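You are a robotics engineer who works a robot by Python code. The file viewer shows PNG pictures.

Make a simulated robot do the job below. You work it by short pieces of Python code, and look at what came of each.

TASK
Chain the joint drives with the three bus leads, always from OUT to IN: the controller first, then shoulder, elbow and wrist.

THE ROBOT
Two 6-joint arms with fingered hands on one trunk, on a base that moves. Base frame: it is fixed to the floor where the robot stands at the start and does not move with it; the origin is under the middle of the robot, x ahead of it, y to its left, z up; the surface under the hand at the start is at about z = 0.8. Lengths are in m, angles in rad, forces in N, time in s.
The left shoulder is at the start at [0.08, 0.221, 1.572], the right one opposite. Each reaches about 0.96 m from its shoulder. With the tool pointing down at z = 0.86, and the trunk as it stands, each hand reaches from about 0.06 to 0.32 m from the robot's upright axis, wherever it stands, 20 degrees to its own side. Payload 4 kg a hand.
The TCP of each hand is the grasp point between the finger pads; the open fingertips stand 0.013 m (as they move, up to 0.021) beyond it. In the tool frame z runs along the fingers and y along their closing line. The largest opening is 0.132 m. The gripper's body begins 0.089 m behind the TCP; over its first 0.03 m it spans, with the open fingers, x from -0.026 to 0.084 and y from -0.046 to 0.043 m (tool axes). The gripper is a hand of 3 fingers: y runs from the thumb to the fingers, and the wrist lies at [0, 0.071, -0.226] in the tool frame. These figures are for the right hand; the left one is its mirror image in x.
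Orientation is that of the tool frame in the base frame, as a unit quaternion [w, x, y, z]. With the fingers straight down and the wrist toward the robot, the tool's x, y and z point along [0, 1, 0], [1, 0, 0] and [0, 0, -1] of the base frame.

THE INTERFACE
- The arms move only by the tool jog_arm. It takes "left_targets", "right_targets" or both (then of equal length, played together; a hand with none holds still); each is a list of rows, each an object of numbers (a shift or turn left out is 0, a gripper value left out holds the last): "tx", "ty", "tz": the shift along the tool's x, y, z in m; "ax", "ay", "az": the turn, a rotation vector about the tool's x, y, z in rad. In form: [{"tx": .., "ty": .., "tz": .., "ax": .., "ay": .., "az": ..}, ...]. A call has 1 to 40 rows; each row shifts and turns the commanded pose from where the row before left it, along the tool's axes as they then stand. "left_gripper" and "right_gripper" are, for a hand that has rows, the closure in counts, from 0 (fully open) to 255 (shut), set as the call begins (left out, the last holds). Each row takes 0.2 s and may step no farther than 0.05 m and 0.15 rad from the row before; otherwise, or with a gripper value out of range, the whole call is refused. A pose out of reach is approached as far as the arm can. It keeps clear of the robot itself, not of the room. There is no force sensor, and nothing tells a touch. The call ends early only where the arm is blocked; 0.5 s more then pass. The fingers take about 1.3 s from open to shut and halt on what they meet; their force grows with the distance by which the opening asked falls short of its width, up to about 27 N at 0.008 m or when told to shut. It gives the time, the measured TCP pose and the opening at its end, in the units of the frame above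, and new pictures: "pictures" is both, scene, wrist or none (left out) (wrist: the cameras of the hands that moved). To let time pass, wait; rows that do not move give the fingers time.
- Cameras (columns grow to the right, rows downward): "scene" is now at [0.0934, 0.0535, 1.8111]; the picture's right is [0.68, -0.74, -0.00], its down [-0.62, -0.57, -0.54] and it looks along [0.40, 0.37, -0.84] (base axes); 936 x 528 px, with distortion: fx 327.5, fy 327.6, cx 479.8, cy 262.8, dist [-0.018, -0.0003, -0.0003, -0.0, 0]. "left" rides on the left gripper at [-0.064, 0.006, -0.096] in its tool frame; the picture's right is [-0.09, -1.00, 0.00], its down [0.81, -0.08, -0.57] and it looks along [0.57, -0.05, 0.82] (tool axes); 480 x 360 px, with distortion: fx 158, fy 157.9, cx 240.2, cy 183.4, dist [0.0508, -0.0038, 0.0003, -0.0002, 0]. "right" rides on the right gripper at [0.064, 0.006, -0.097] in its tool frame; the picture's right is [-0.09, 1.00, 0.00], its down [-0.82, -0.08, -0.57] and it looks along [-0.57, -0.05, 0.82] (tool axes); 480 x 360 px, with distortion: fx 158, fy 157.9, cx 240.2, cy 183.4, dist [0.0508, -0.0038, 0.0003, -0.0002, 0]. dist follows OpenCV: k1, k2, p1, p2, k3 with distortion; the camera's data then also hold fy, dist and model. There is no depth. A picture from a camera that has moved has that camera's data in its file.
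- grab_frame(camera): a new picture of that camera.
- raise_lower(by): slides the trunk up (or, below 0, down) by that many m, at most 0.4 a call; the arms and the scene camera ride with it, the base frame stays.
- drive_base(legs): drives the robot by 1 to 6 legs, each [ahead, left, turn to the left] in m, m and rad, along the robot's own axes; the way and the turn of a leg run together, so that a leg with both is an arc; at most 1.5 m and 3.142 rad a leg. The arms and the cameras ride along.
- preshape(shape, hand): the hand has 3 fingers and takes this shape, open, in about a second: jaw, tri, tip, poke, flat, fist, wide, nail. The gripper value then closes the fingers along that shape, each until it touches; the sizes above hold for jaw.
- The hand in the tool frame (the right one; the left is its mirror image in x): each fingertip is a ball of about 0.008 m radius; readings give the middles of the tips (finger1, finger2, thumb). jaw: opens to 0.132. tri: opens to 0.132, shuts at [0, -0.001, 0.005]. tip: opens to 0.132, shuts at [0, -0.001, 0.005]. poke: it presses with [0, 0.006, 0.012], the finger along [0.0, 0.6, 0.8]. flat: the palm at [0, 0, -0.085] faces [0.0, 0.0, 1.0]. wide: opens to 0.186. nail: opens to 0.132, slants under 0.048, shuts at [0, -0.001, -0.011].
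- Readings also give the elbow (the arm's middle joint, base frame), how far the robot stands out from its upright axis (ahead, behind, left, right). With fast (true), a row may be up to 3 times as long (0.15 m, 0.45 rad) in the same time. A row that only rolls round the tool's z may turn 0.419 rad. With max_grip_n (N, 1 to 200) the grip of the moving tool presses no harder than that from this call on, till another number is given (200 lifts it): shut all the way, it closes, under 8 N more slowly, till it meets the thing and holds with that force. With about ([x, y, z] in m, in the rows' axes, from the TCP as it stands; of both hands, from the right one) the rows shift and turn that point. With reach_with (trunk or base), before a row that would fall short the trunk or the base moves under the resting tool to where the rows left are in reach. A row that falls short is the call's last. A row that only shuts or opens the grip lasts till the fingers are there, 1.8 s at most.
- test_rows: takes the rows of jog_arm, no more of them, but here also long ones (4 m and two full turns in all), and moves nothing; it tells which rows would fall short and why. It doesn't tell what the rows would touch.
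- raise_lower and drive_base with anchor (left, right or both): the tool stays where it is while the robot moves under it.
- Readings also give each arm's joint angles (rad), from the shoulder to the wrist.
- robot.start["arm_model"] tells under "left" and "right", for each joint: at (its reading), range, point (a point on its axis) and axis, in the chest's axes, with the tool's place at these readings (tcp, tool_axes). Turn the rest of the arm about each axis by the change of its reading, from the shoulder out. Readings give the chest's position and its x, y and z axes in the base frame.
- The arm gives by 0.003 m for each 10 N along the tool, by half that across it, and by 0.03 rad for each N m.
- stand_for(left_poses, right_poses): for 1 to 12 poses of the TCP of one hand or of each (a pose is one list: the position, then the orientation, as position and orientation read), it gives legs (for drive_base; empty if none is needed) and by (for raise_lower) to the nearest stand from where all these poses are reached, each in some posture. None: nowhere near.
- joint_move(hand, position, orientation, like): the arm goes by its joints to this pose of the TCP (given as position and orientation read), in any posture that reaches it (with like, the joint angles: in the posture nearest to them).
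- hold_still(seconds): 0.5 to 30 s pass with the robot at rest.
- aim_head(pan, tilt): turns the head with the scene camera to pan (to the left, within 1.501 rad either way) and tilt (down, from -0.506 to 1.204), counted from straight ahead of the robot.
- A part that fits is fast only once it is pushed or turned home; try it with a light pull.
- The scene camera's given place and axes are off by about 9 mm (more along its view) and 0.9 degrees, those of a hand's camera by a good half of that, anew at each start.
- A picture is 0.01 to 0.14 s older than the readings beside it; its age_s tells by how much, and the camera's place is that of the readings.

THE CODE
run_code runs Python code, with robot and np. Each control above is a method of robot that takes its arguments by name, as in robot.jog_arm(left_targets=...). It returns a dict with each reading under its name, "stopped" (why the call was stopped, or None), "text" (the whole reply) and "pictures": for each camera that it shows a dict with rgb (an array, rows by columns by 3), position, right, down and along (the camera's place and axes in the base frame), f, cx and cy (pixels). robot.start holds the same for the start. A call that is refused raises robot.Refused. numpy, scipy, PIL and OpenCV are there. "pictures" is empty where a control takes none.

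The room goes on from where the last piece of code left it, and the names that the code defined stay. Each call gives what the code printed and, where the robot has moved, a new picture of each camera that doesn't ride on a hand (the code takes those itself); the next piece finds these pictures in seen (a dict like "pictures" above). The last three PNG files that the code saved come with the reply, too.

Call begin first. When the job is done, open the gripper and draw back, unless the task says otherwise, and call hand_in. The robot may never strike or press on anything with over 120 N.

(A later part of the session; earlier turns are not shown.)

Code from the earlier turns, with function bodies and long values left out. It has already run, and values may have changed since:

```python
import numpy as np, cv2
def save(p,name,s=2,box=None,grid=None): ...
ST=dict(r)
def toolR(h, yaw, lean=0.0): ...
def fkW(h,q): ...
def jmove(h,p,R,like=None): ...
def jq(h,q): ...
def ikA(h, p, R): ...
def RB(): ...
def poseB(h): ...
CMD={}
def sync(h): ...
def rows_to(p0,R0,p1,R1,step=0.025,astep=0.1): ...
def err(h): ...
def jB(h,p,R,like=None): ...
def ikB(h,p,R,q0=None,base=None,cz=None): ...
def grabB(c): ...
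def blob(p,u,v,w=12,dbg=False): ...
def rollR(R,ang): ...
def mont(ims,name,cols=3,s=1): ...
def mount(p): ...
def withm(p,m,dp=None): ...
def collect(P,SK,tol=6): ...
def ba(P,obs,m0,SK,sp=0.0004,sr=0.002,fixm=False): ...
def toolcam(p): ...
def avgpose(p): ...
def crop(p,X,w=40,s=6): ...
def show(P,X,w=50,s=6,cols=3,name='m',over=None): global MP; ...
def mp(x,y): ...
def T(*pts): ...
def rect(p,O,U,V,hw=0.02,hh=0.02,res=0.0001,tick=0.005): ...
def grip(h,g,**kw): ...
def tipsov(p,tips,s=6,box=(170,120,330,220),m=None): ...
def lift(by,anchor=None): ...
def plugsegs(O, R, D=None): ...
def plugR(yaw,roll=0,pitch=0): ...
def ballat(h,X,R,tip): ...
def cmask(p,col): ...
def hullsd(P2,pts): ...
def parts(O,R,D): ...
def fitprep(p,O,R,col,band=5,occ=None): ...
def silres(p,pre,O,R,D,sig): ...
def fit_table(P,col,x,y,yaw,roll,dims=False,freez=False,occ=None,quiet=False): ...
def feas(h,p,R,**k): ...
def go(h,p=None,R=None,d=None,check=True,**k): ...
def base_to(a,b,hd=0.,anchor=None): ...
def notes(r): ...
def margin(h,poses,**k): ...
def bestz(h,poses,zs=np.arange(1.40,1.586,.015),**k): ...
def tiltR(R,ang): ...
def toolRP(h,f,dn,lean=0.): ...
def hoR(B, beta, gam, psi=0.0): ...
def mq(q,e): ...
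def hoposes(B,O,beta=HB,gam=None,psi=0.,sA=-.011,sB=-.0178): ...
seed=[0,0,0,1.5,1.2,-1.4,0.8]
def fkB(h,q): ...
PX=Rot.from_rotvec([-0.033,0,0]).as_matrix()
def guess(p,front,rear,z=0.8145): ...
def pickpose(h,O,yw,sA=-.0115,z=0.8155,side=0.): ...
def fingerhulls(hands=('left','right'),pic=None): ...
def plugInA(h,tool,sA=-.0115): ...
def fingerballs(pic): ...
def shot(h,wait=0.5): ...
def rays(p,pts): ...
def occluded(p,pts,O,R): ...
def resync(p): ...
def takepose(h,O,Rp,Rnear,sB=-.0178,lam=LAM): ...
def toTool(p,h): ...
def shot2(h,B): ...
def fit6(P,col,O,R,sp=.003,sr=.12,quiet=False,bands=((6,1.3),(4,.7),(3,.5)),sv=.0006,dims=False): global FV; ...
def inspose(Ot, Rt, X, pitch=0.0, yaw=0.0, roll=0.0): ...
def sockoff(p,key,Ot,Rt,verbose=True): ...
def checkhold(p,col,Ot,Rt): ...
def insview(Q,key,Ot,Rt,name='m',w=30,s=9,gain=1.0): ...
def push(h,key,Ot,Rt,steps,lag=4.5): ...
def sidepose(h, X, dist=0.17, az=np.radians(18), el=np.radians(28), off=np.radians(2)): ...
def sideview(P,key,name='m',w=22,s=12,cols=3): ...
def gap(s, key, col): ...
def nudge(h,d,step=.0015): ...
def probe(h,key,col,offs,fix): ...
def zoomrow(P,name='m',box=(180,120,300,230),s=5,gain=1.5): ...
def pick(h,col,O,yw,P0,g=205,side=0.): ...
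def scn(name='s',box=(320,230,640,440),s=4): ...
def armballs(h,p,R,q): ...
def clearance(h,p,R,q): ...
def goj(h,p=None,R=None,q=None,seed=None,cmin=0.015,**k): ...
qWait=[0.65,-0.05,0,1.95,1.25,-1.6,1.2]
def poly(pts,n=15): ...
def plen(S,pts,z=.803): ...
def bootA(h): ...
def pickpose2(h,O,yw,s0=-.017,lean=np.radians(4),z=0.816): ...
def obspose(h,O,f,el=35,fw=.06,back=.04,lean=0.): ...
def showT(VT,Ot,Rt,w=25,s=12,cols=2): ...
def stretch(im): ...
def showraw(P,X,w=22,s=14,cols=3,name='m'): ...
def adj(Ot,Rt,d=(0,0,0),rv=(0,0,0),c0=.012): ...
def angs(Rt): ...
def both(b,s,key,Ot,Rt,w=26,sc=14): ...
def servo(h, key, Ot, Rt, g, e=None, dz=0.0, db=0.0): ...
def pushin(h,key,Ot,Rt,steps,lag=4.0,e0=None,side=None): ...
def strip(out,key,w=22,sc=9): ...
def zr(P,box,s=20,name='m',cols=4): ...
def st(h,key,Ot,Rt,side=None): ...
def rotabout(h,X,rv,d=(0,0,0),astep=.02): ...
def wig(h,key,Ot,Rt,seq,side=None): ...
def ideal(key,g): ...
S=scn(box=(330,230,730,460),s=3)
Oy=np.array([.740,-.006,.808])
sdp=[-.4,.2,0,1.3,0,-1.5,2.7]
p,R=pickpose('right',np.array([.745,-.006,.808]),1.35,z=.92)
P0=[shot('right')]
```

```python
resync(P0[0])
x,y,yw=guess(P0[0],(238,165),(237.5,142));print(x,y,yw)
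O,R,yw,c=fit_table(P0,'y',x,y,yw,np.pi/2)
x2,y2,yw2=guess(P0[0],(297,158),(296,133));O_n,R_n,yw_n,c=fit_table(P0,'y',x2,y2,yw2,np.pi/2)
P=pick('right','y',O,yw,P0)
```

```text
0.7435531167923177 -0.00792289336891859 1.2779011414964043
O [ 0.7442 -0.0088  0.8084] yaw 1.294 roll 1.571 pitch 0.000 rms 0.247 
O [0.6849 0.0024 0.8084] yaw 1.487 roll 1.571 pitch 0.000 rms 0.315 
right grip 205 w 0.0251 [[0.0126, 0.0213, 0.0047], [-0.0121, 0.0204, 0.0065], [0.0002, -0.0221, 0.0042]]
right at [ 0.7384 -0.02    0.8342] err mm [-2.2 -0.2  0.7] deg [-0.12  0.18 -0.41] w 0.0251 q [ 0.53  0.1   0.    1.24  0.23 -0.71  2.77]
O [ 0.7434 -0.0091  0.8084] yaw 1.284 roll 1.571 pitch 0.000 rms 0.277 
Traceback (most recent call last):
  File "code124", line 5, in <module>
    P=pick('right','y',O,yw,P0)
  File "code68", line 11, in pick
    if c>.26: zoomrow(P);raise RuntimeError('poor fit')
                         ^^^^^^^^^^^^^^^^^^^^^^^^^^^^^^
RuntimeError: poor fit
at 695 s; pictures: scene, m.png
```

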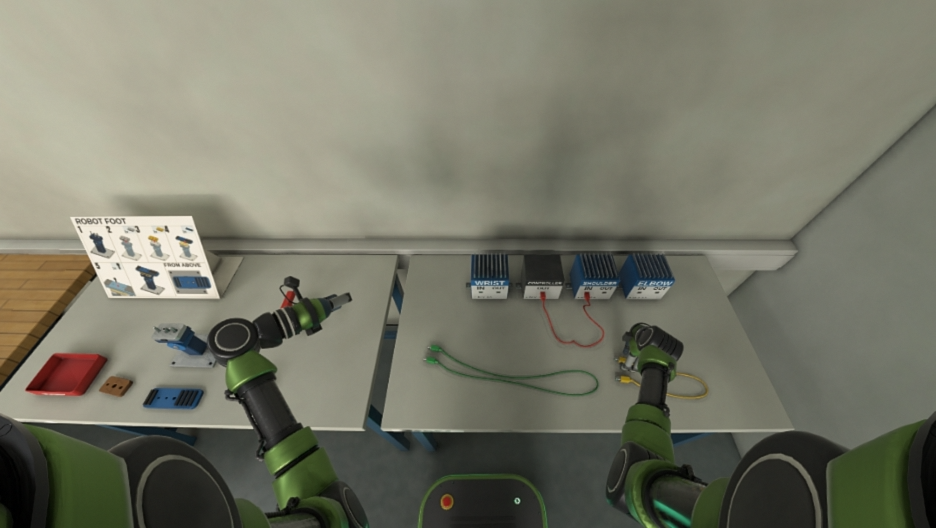

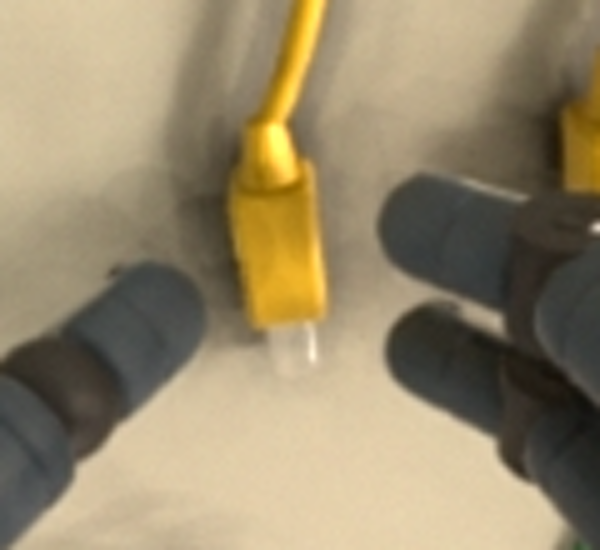

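```python
P1=[shot('right')]
O,R,yw,c=fit_table(P0+P1,'y',.7434,-.009,1.29,np.pi/2)
O1,R1,yw1,c=fit_table(P1,'y',.7434,-.009,1.35,np.pi/2)
O2,R2,yw2,c=fit_table(P0+P1,'y',.7434,-.009,1.29,np.pi/2,freez=True,dims=True)
show(P0+P1,O-R[:,0]*.012,w=26,s=14,over=plugsegs(O,R))
showraw(P0+P1,O-R[:,0]*.012,w=26,s=14,name='raw')
```

```text
O [ 0.7434 -0.0091  0.8084] yaw 1.283 roll 1.571 pitch 0.000 rms 0.283 
O [ 0.7426 -0.0094  0.8084] yaw 1.292 roll 1.571 pitch 0.000 rms 0.271 
O [ 0.7454 -0.0016  0.7951] yaw 1.333 roll 1.650 pitch -0.071 rms 0.190 {'L': np.float64(24.5), 'W': np.float64(12.3), 'H': np.float64(12.2), 'l': 12.5, 'w': 11.7, 'h': 8.0, 'bl': np.float64(10.0), 'r0': np.float64(2.3), 'r1': np.float64(2.5), 'rr': 1.0}
at 696 s; pictures: scene, m.png, raw.png
```

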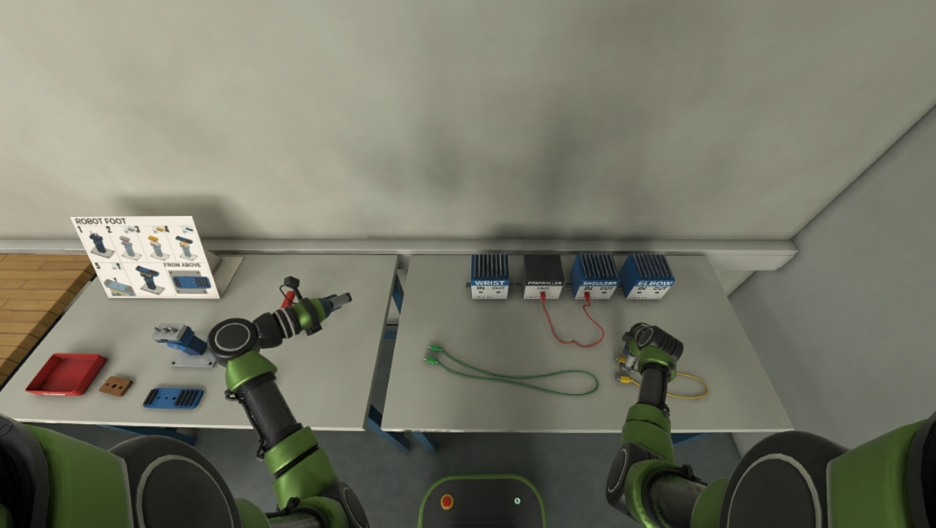

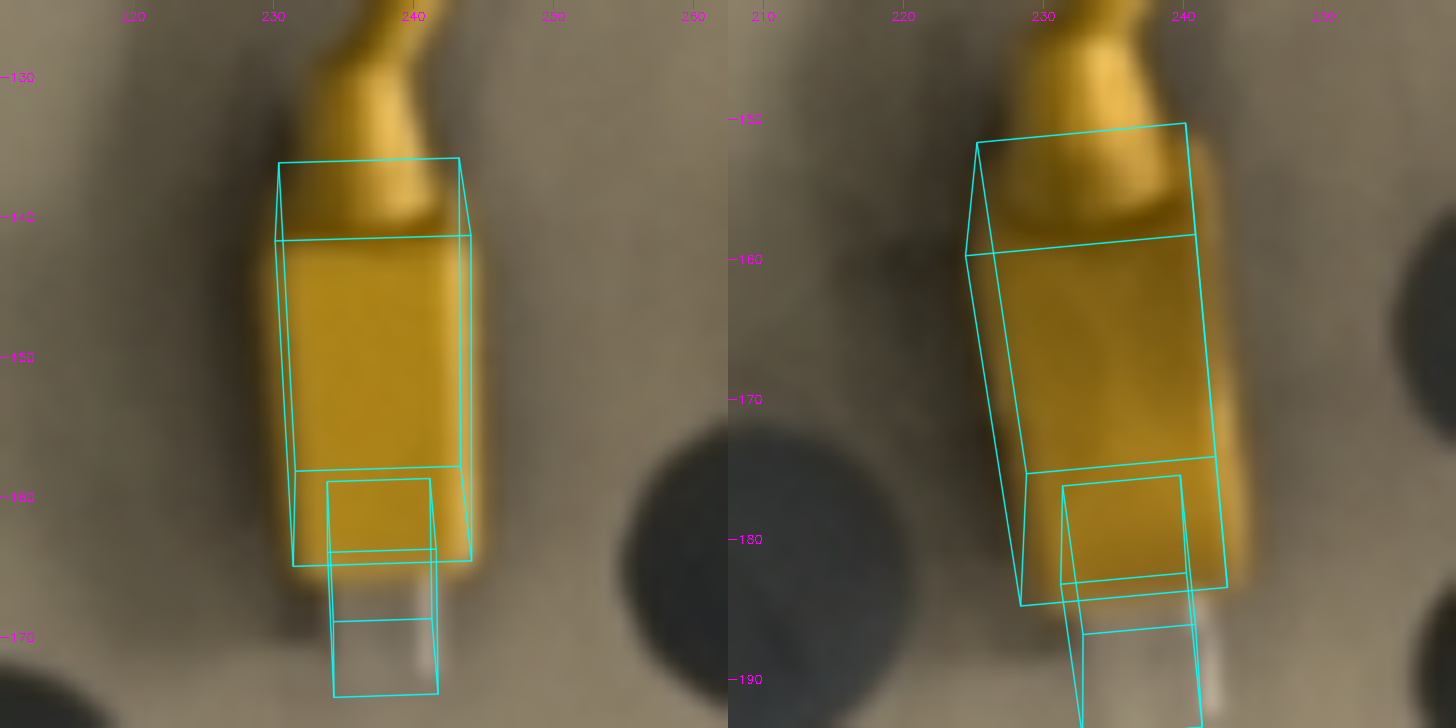

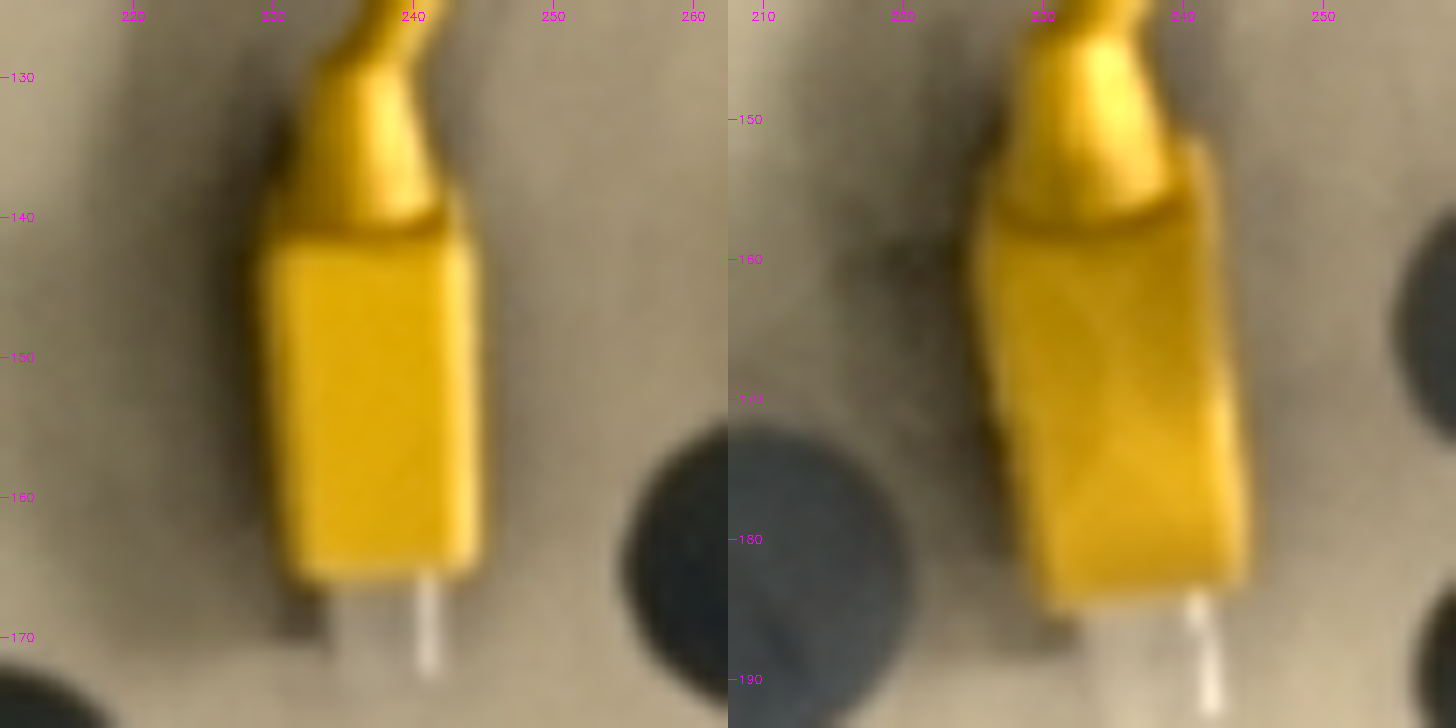

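```python
def pickat(h,O,yw,side=0.,z=.8152):
    p,Rg=pickpose(h,O,yw,side=side,z=z)
    go(h,p+[0,0,.010],Rg,quiet=True);go(h,p,step=.004);P=[shot(h)]
    grip(h,255,max_grip_n=12)
    go(h,d=[0,0,.015],step=.005);P.append(shot(h));print(ST[h+'_fingertips'])
    zoomrow(P);return P
resync(P1[0])
P=pickat('right',O1+P1[0]['tool'][1][:,1]*.0006,1.31)
```

```text
right at [ 0.7408 -0.0203  0.8156] err mm [ 2.2 -0.1  0.4] deg [ 0.06 -0.13 -0.18] w 0.0251 q [ 0.53  0.12  0.    1.16  0.28 -0.64  2.7 ]
right grip 255 w 0.0111 [[0.012, 0.0116, 0.0047], [-0.0121, 0.012, 0.0053], [-0.0004, -0.0147, 0.0034]]
right at [ 0.7388 -0.0204  0.8296] err mm [ 0.2 -0.2 -0.6] deg [ 0.06 -0.13 -0.18] w 0.0111 q [ 0.53  0.1   0.    1.22  0.26 -0.69  2.73]
[[0.012, 0.0116, 0.0047], [-0.0121, 0.012, 0.0053], [-0.0004, -0.0147, 0.0034]]
at 701 s; pictures: scene, m.png
```

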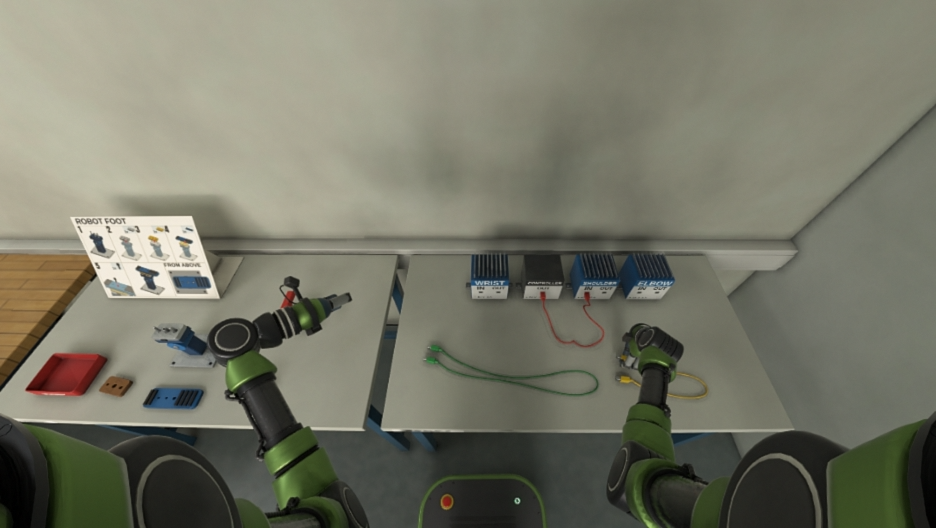

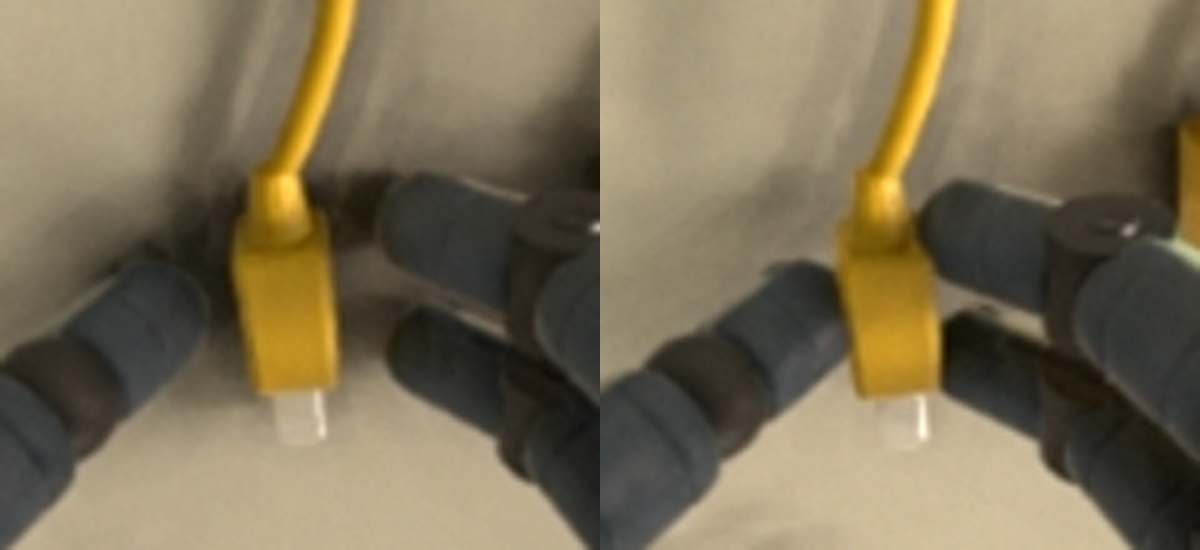

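```python
go('right',d=[0,0.01,.07],step=.015)
go('right',[.735,.01,.92],toolR('right',np.radians(130),0)@PX)
go('right',[.725,.02,.93],toolR('right',np.radians(175),0)@PX)
r=base_to(.22,.04,0,anchor='right');print(notes(r),poseB('right')[0],np.round(ST['right_joint angles'],2),ST['chest position'])
S=scn(box=(330,230,730,460),s=3);b=shot('right');save(b,'r',s=2)
Oh=np.array([.69,.04,.97]);f,HP=hoposes('left',Oh)
for h in HP: print(h,HP[h][0],feas(h,*HP[h],q0=seed))
```

```text
right at [ 0.738  -0.0104  0.9009] err mm [-0.6 -0.2  0.7] deg [ 0.01 -0.28 -0.18] w 0.0111 q [ 0.52  0.04  0.    1.51  0.2  -0.9   2.82]
right at [0.7338 0.0102 0.9195] err mm [-1.2  0.2 -0.5] deg [ 0.43 -0.18  0.05] w 0.0105 q [ 0.58  0.11  0.    1.49  0.65 -1.41  1.82]
right at [0.7244 0.0202 0.9299] err mm [-0.6  0.2 -0.1] deg [ 0.58 -0.22  0.12] w 0.0109 q [ 0.57  0.2   0.    1.4   0.62 -1.88  1.2 ]
base [ 0.2159  0.0389 -0.0153]
[] [0.7233 0.0155 0.9312] [-0.32  0.16  0.    1.45  0.62 -1.35  1.91] [0.1907, 0.1154, 1.548]
right [0.6937 0.0352 0.9812] (np.True_, array([-0.0161, -0.084 ,  0.    ,  1.3902,  1.5584, -1.5302,  0.4356]))
left [0.7007 0.0426 0.9872] (np.True_, array([-0.0746,  0.0673,  0.    ,  1.4987,  1.2277, -1.6925,  1.0571]))
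at 716 s; pictures: scene, s.png, r.png
```

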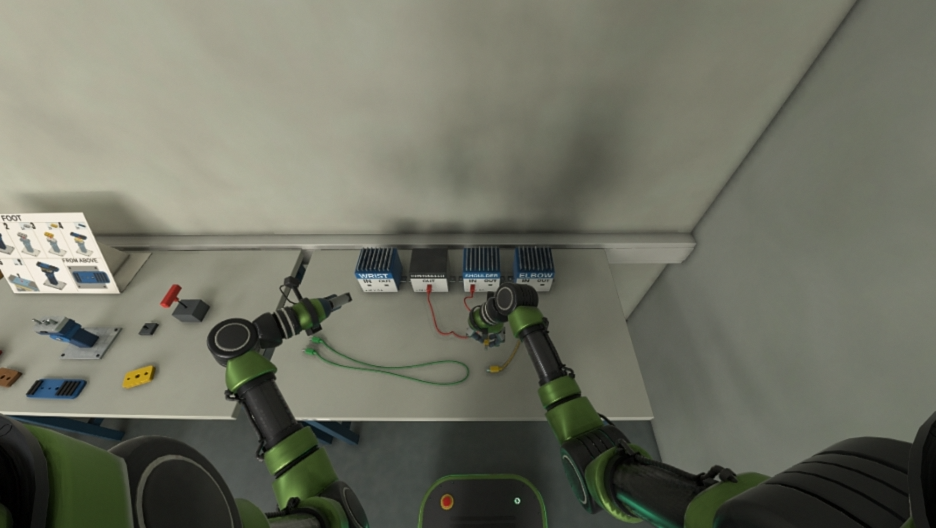

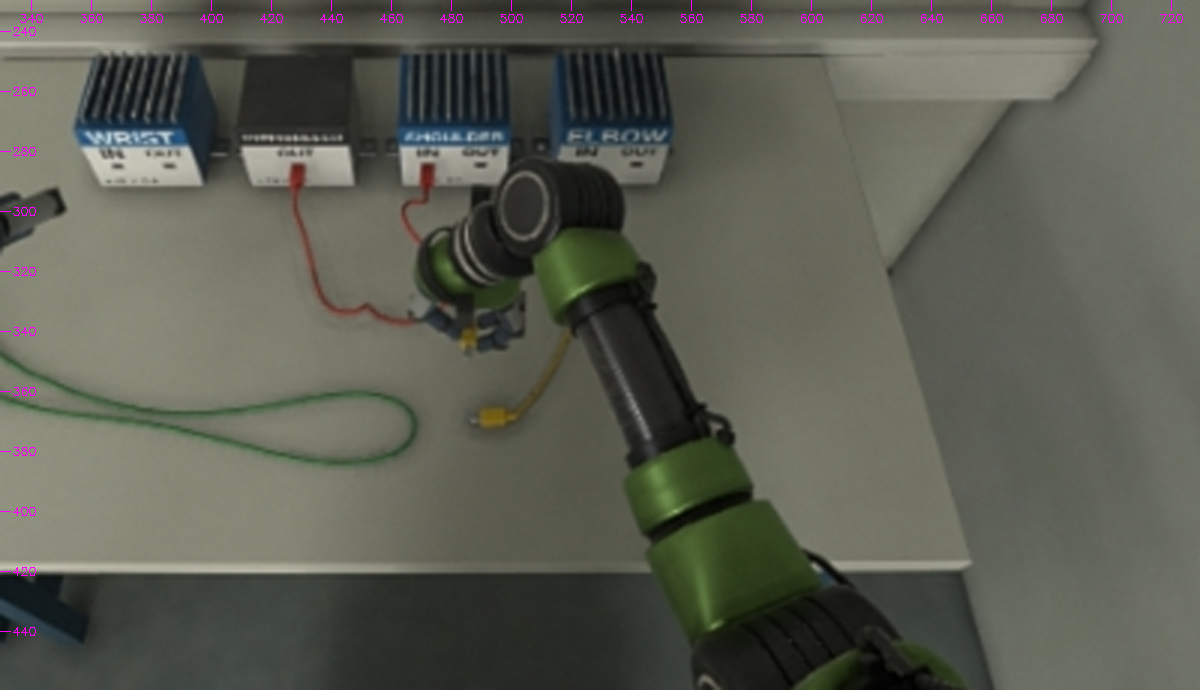

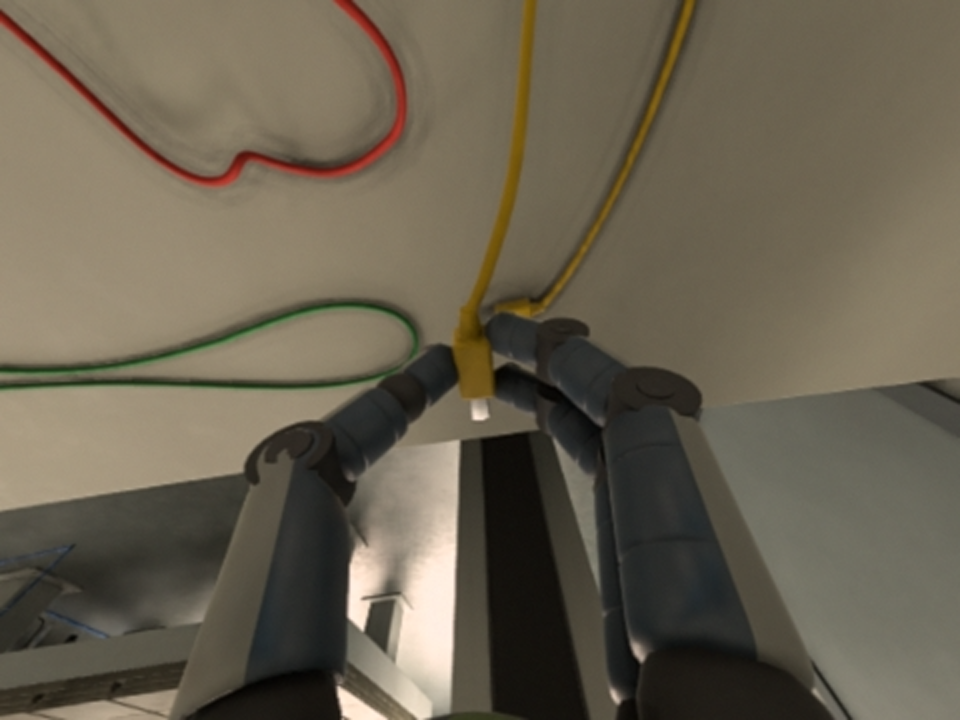

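```python
goj('right',*HP['right'],seed=seed)
grip('left',170)
pB,RB_=HP['left']
goj('left',pB-RB_[:,2]*.09,RB_,seed=seed)
go('left',pB-RB_[:,2]*.06,RB_)
P=list(shot2('right','left'));resync(P[0]);resync(P[1])
O,Rp=plugInA('right',P[1]['tool']);O,Rp=fit6(P,'y',O,Rp)
show(P,O-Rp[:,0]*.01,w=28,s=12,over=plugsegs(O,Rp));mont([cv2.resize(p['rgb'],None,fx=2,fy=2) for p in P],'l',cols=2)
```

```text
clearance (arm,boxes,top,wall) [0.276 0.172 0.109 0.358] start [0.272 0.17  0.127 0.354]
right at [0.6951 0.035  0.9815] err [ 1.3 -0.2  0.3] [0.3  0.12 0.05] w 0.0111 q [-0.01 -0.09  0.    1.4   1.56 -1.53  0.43]
left grip 170 w 0.0432 [[-0.0116, 0.0297, 0.0052], [0.0114, 0.0302, 0.0066], [0.0007, -0.0311, 0.0036]]
 clearance (arm,boxes,top,wall) [0.028 0.234 0.243 0.392] start [0.298 0.25  0.297 0.396]
left at [0.6853 0.0954 1.057 ] err [ 0.   0.7 -1.9] [ 0.2  -0.12 -0.18] w 0.0433 q [ 0.06  0.01  0.    1.77  1.27 -1.89  1.22]
left at [0.6906 0.0766 1.0323] err mm [ 0.2 -0.8 -2.7] deg [ 0.2  -0.12 -0.18] w 0.0433 q [ 0.01  0.02  0.    1.69  1.25 -1.82  1.16]
fit6 d(f,w,t) mm [ 2.3 -1.3 -0.5] rot deg [ 2.5 -2.  -0.9] sd [0.7 0.5 0.5] [0.9 0.5 1. ] views [[-1.0, -0.6, 0.4, -0.5], [0.9, 0.6, -0.4, -1.2]] rms 0.160
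at 725 s; pictures: scene, m.png, l.png
```

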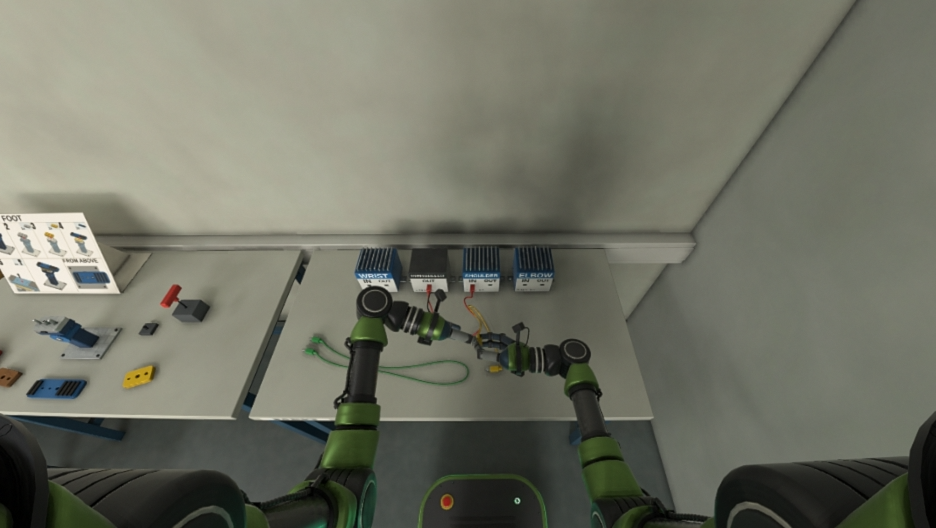

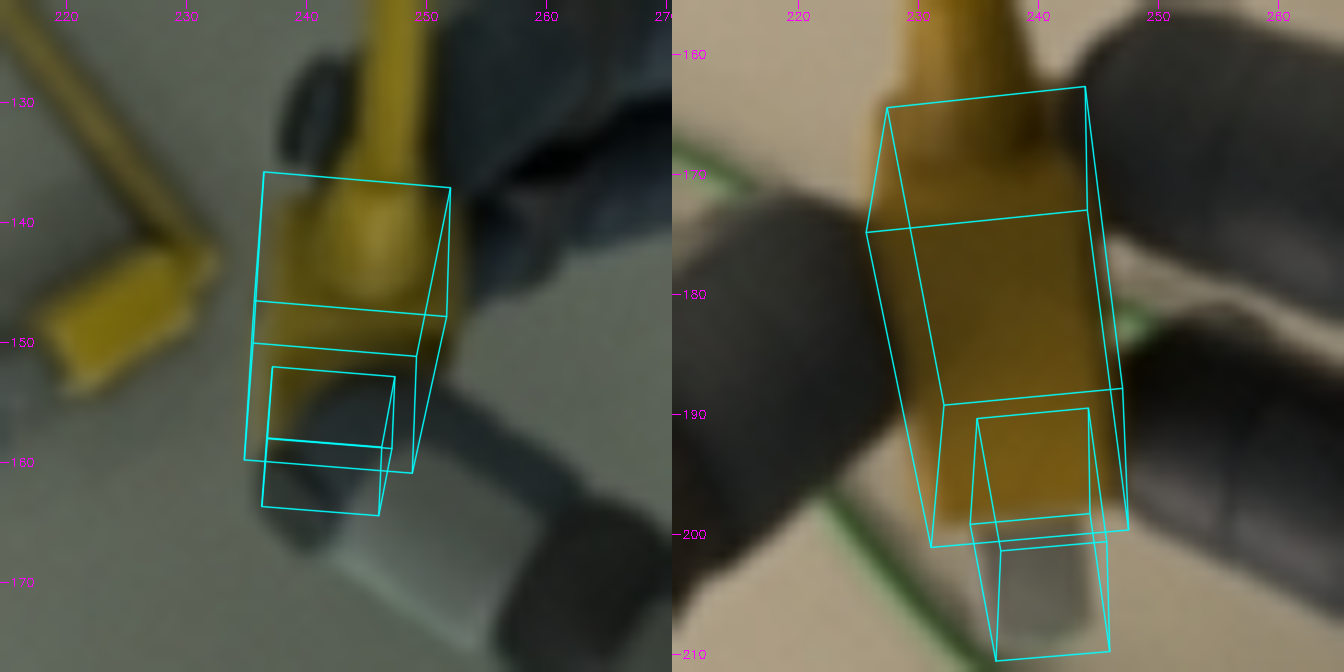

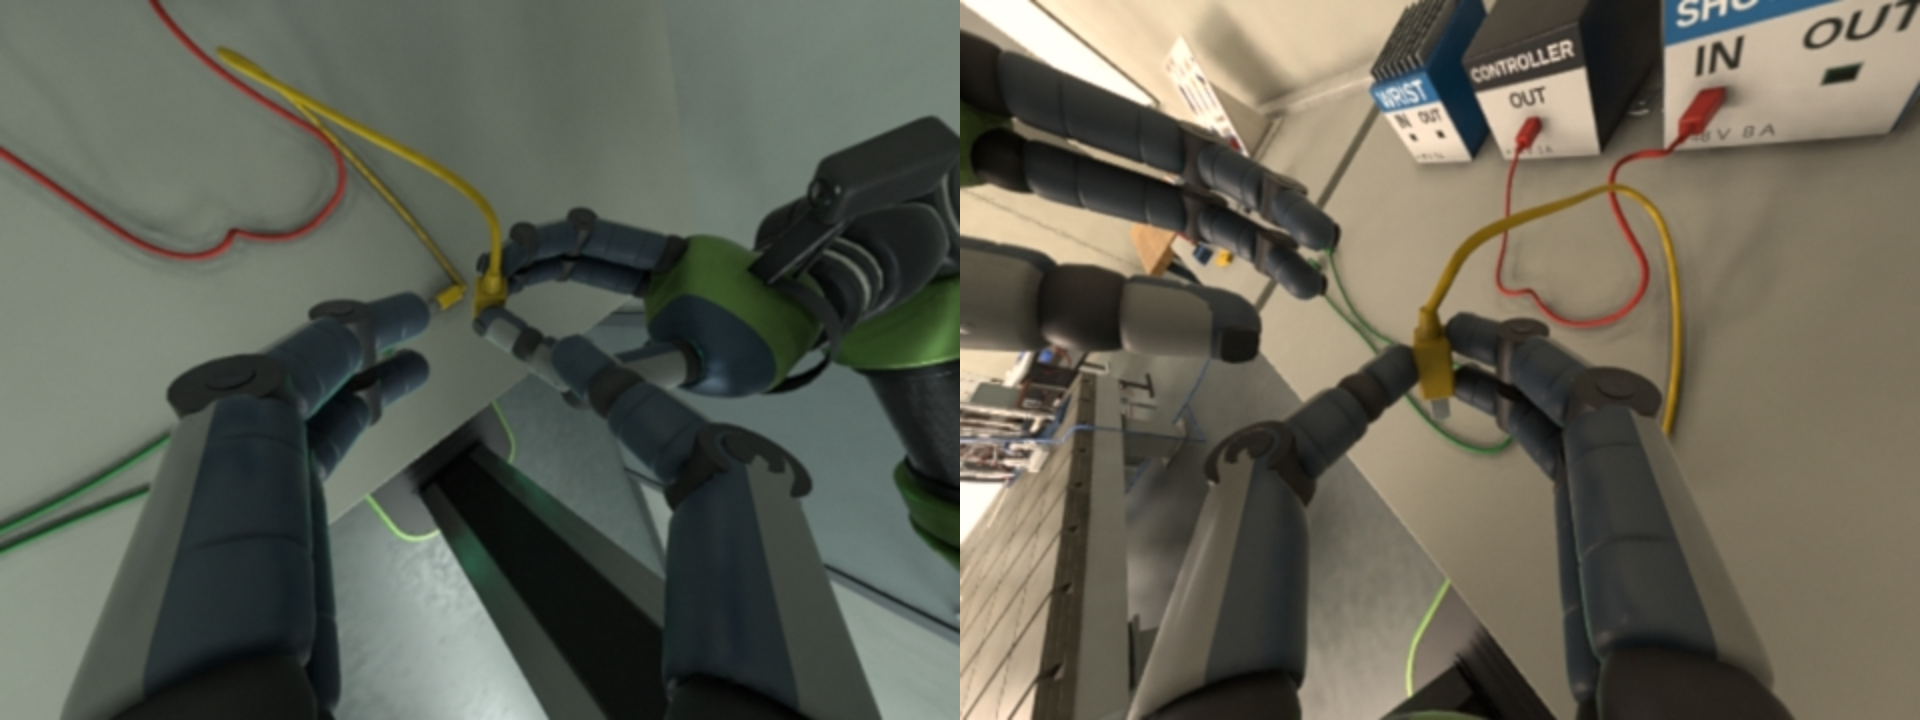

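```python
pT,RT=takepose('left',O,Rp,HP['left'][1])
go('left',pT-RT[:,2]*.028,RT,step=.01)
P2=list(shot2('right','left'));resync(P2[0])
O2,Rp2=fit6([P[0],P2[0],P2[1]],'y',O,Rp,sv=[.0006,.0002,.002],sr=.05)
def showV(P,O,R,w=28,s=11,name='m',raw=False):
    Q=[dict(p,position=p['position']-v[:3],rgb=np.clip(p['rgb']*(2.0 if p['name']=='left' else 1.4),0,255).astype(np.uint8)) for p,v in zip(P,FV)]
    show(Q,O-R[:,0]*.01,w=w,s=s,over=plugsegs(O,R),name=name,cols=3)
showV([P[0],P2[0],P2[1]],O2,Rp2);showraw([P[0],P2[0],P2[1]],O2-Rp2[:,0]*.01,w=28,s=11,name='raw')
```

```text
left at [0.6942 0.0607 1.0067] err mm [ 0.6  2.2 -0.5] deg [ 0.09  0.37 -0.09] w 0.0433 q [-0.04  0.01  0.    1.63  1.23 -1.72  1.1 ]
fit6 d(f,w,t) mm [ 2.9 -1.   0.7] rot deg [-0.1 -0.6 -1.5] sd [1.3 0.2 0.9] [0.8 0.5 0.9] views [[-0.0, -0.5, 0.2, -0.3], [-0.0, -0.0, -0.0, -0.4], [2.9, 4.9, -1.7, -0.8]] rms 0.143
at 727 s; pictures: scene, m.png, raw.png
```

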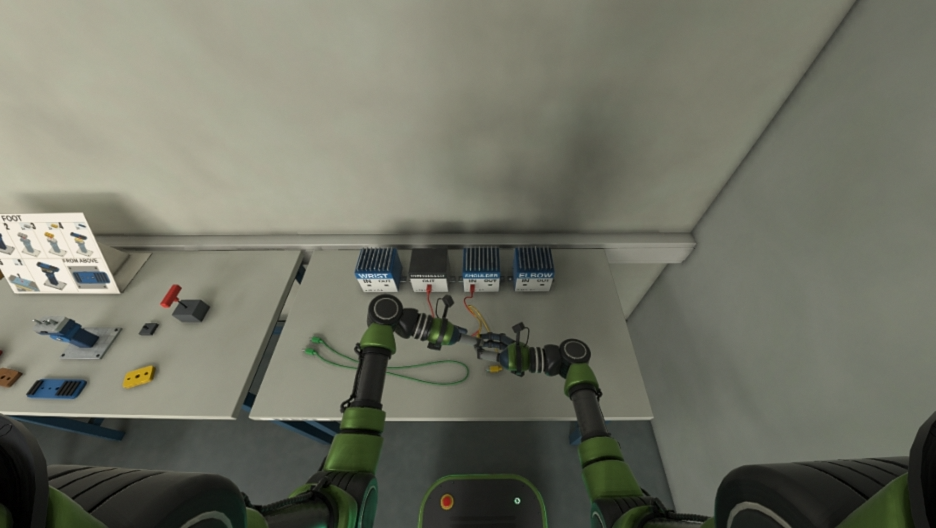

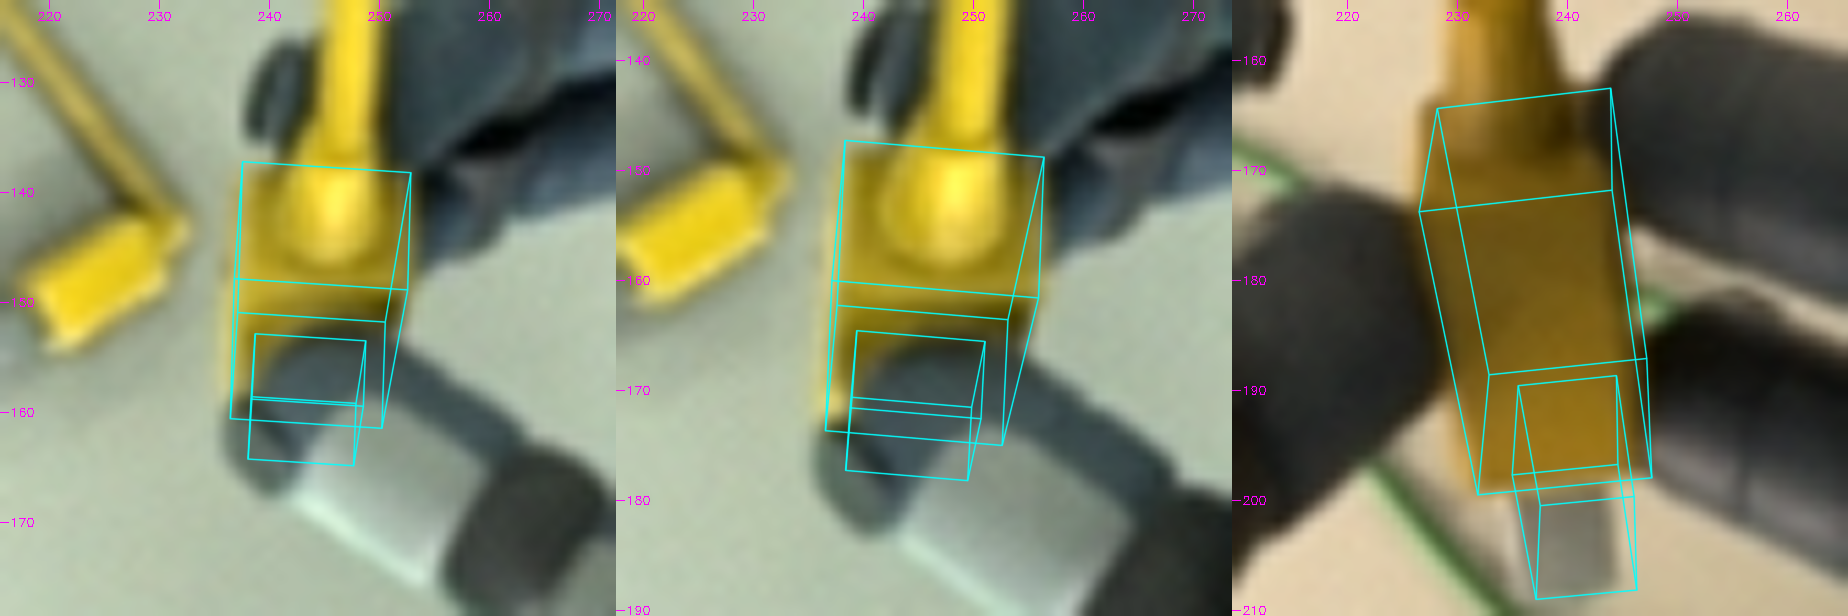

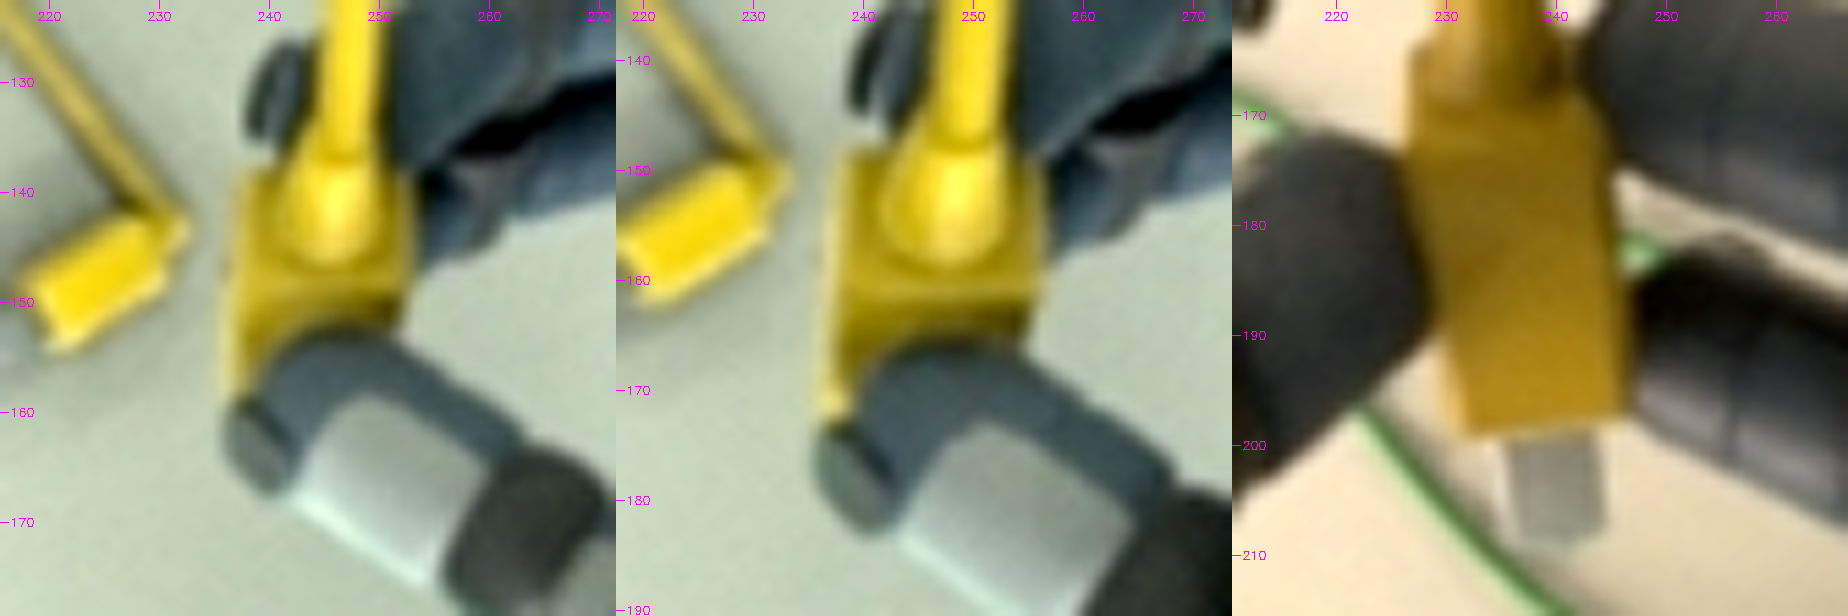

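```python
def combine(pB,O2,Rp2,OA):
    c=O2-Rp2[:,0]*.018;d=c-pB['position'];f=Rp2[:,0];cA=OA-f*.018
    return pB['position']+d*((cA-pB['position'])@f)/(d@f)+f*.018
OA=O-Rp[:,0]*.0013
O3=combine(P2[0],O2,Rp2,OA);print(((O3-OA)@Rp*1000).round(1))
pT,RT=takepose('left',O3,Rp2,HP['left'][1])
go('left',pT-RT[:,2]*.012,RT,step=.008,quiet=True);grip('left',200)
go('left',pT,RT,step=.006)
P3=list(shot2('right','left'))
def hoview(P3,O3,Rp,B):
    t,R=P3[0]['tool'];tips=[[t+R@np.array(c)] for c in ST[B+'_fingertips']]
    Q=[dict(p,rgb=np.clip(p['rgb']*(1.8 if p['name']=='left' else 1.4),0,255).astype(np.uint8)) for p in P3]
    show(Q,O3-Rp[:,0]*.016,w=50,s=8,over=plugsegs(O3,Rp)+tips)
hoview(P3,O3,Rp2,'left')
```

```text
[-0.  -1.1 -2. ]
left grip 200 w 0.0272 [[-0.0119, 0.0231, 0.0066], [0.0119, 0.0219, 0.007], [-0.0002, -0.0237, 0.004]]
left at [0.6989 0.0419 0.9879] err mm [ 0.3 -1.6  0.6] deg [-0.23 -0.23  0.04] w 0.0268 q [-0.07  0.02  0.    1.55  1.25 -1.65  1.05]
at 731 s; pictures: scene, m.png
```

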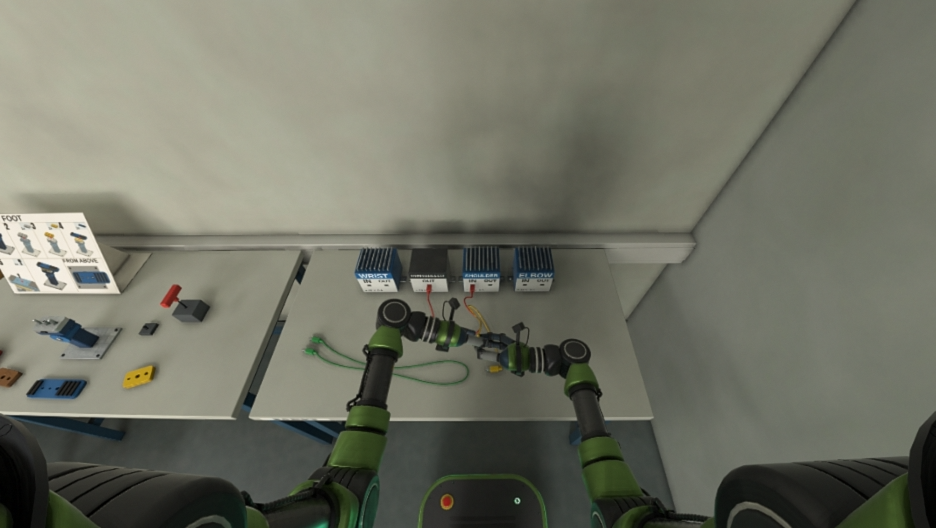

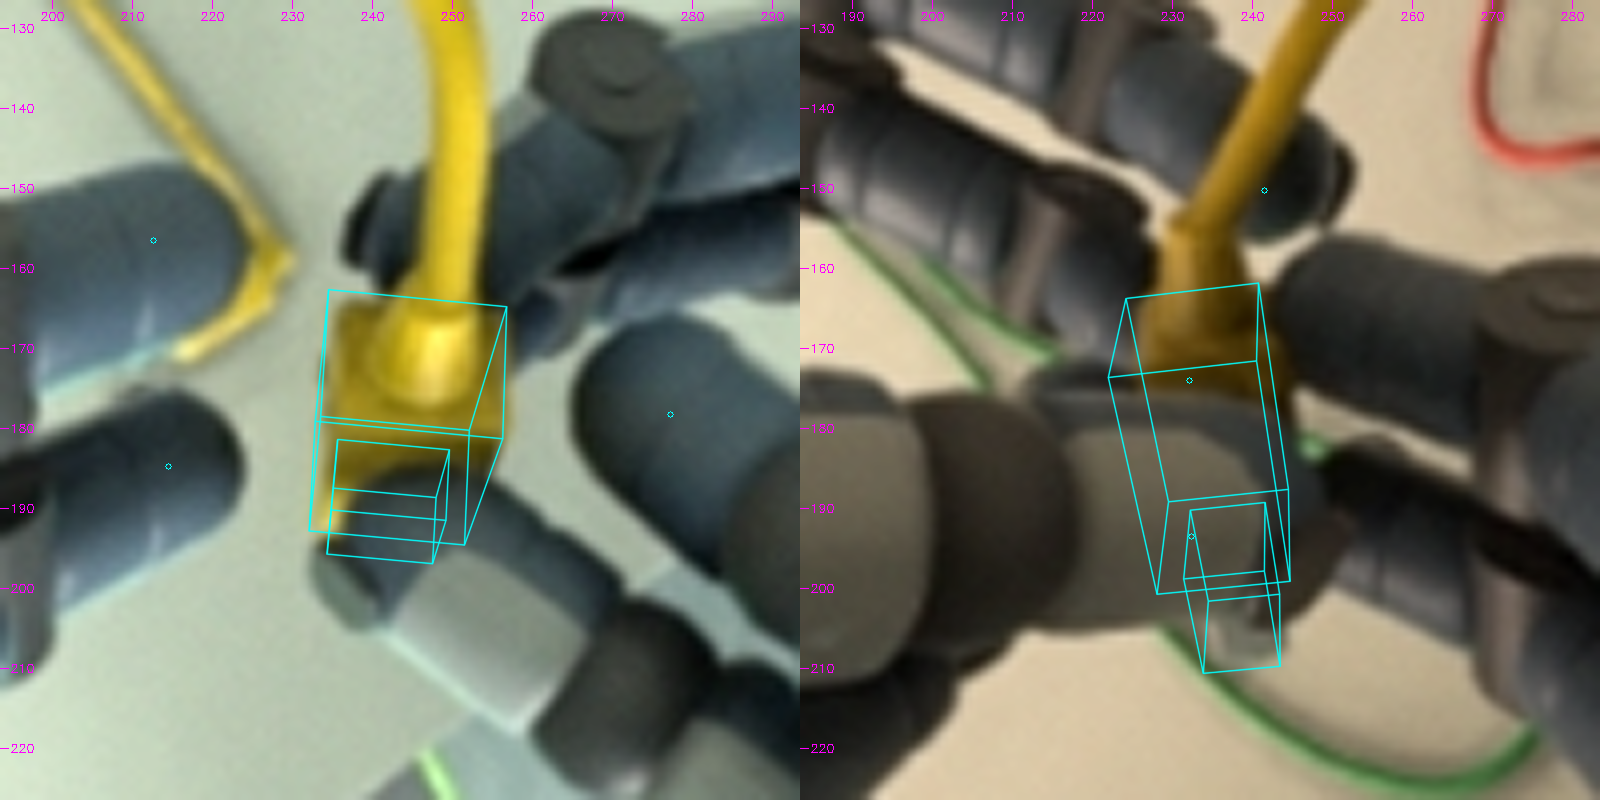

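```python
def transfer(A,B):
    grip(B,215);grip(B,255,max_grip_n=200)
    grip(A,190)
    sync(A);R=CMD[A][1];go(A,d=-R[:,2]*.03,step=.008)
    return list(shot2(A,B))
P4=transfer('right','left')
t,R=P4[0]['tool'];Ot=R.T@(O3-t);Rt=R.T@Rp2;print(Ot,angs(Rt),Rt.round(2))
f=Rp2[:,0];go('right',d=f*.05);P5=list(shot2('right','left'))
VT=[toTool(P4[0],'left'),toTool(P4[1],'left'),toTool(P5[1],'left')]
showraw(VT,Ot-Rt[:,0]*.008,w=28,s=11,name='raw')
```

```text
left grip 215 w 0.0209 [[-0.0123, 0.0181, 0.0048], [0.0117, 0.0174, 0.004], [-0.0002, -0.0195, 0.0047]]
left grip 255 w 0.0123 [[-0.0119, 0.0093, 0.0037], [0.0119, 0.0129, 0.0046], [-0.0002, -0.0144, 0.0028]]
right grip 190 w 0.0335 [[0.0123, 0.0241, 0.0056], [-0.0118, 0.0249, 0.0049], [-0.0002, -0.0252, 0.005]]
right at [0.6769 0.0107 0.9925] err mm [-1.4 -0.7 -1. ] deg [0. 0. 0.] w 0.0331 q [ 0.06 -0.15  0.    1.49  1.54 -1.61  0.47]
[ 0.016  -0.0001  0.013 ] lean 29.6 yaw -1.1 roll 1.8 [[ 0.87  0.   -0.49]
 [-0.02  1.   -0.03]
 [ 0.49  0.03  0.87]]
right at [0.6443 0.01   0.9533] err mm [-2.   1.4 -1.9] deg [ 0.04 -0.15 -0.01] w 0.0331 q [ 0.08 -0.19  0.    1.4   1.54 -1.62  0.34]
at 737 s; pictures: scene, raw.png
```

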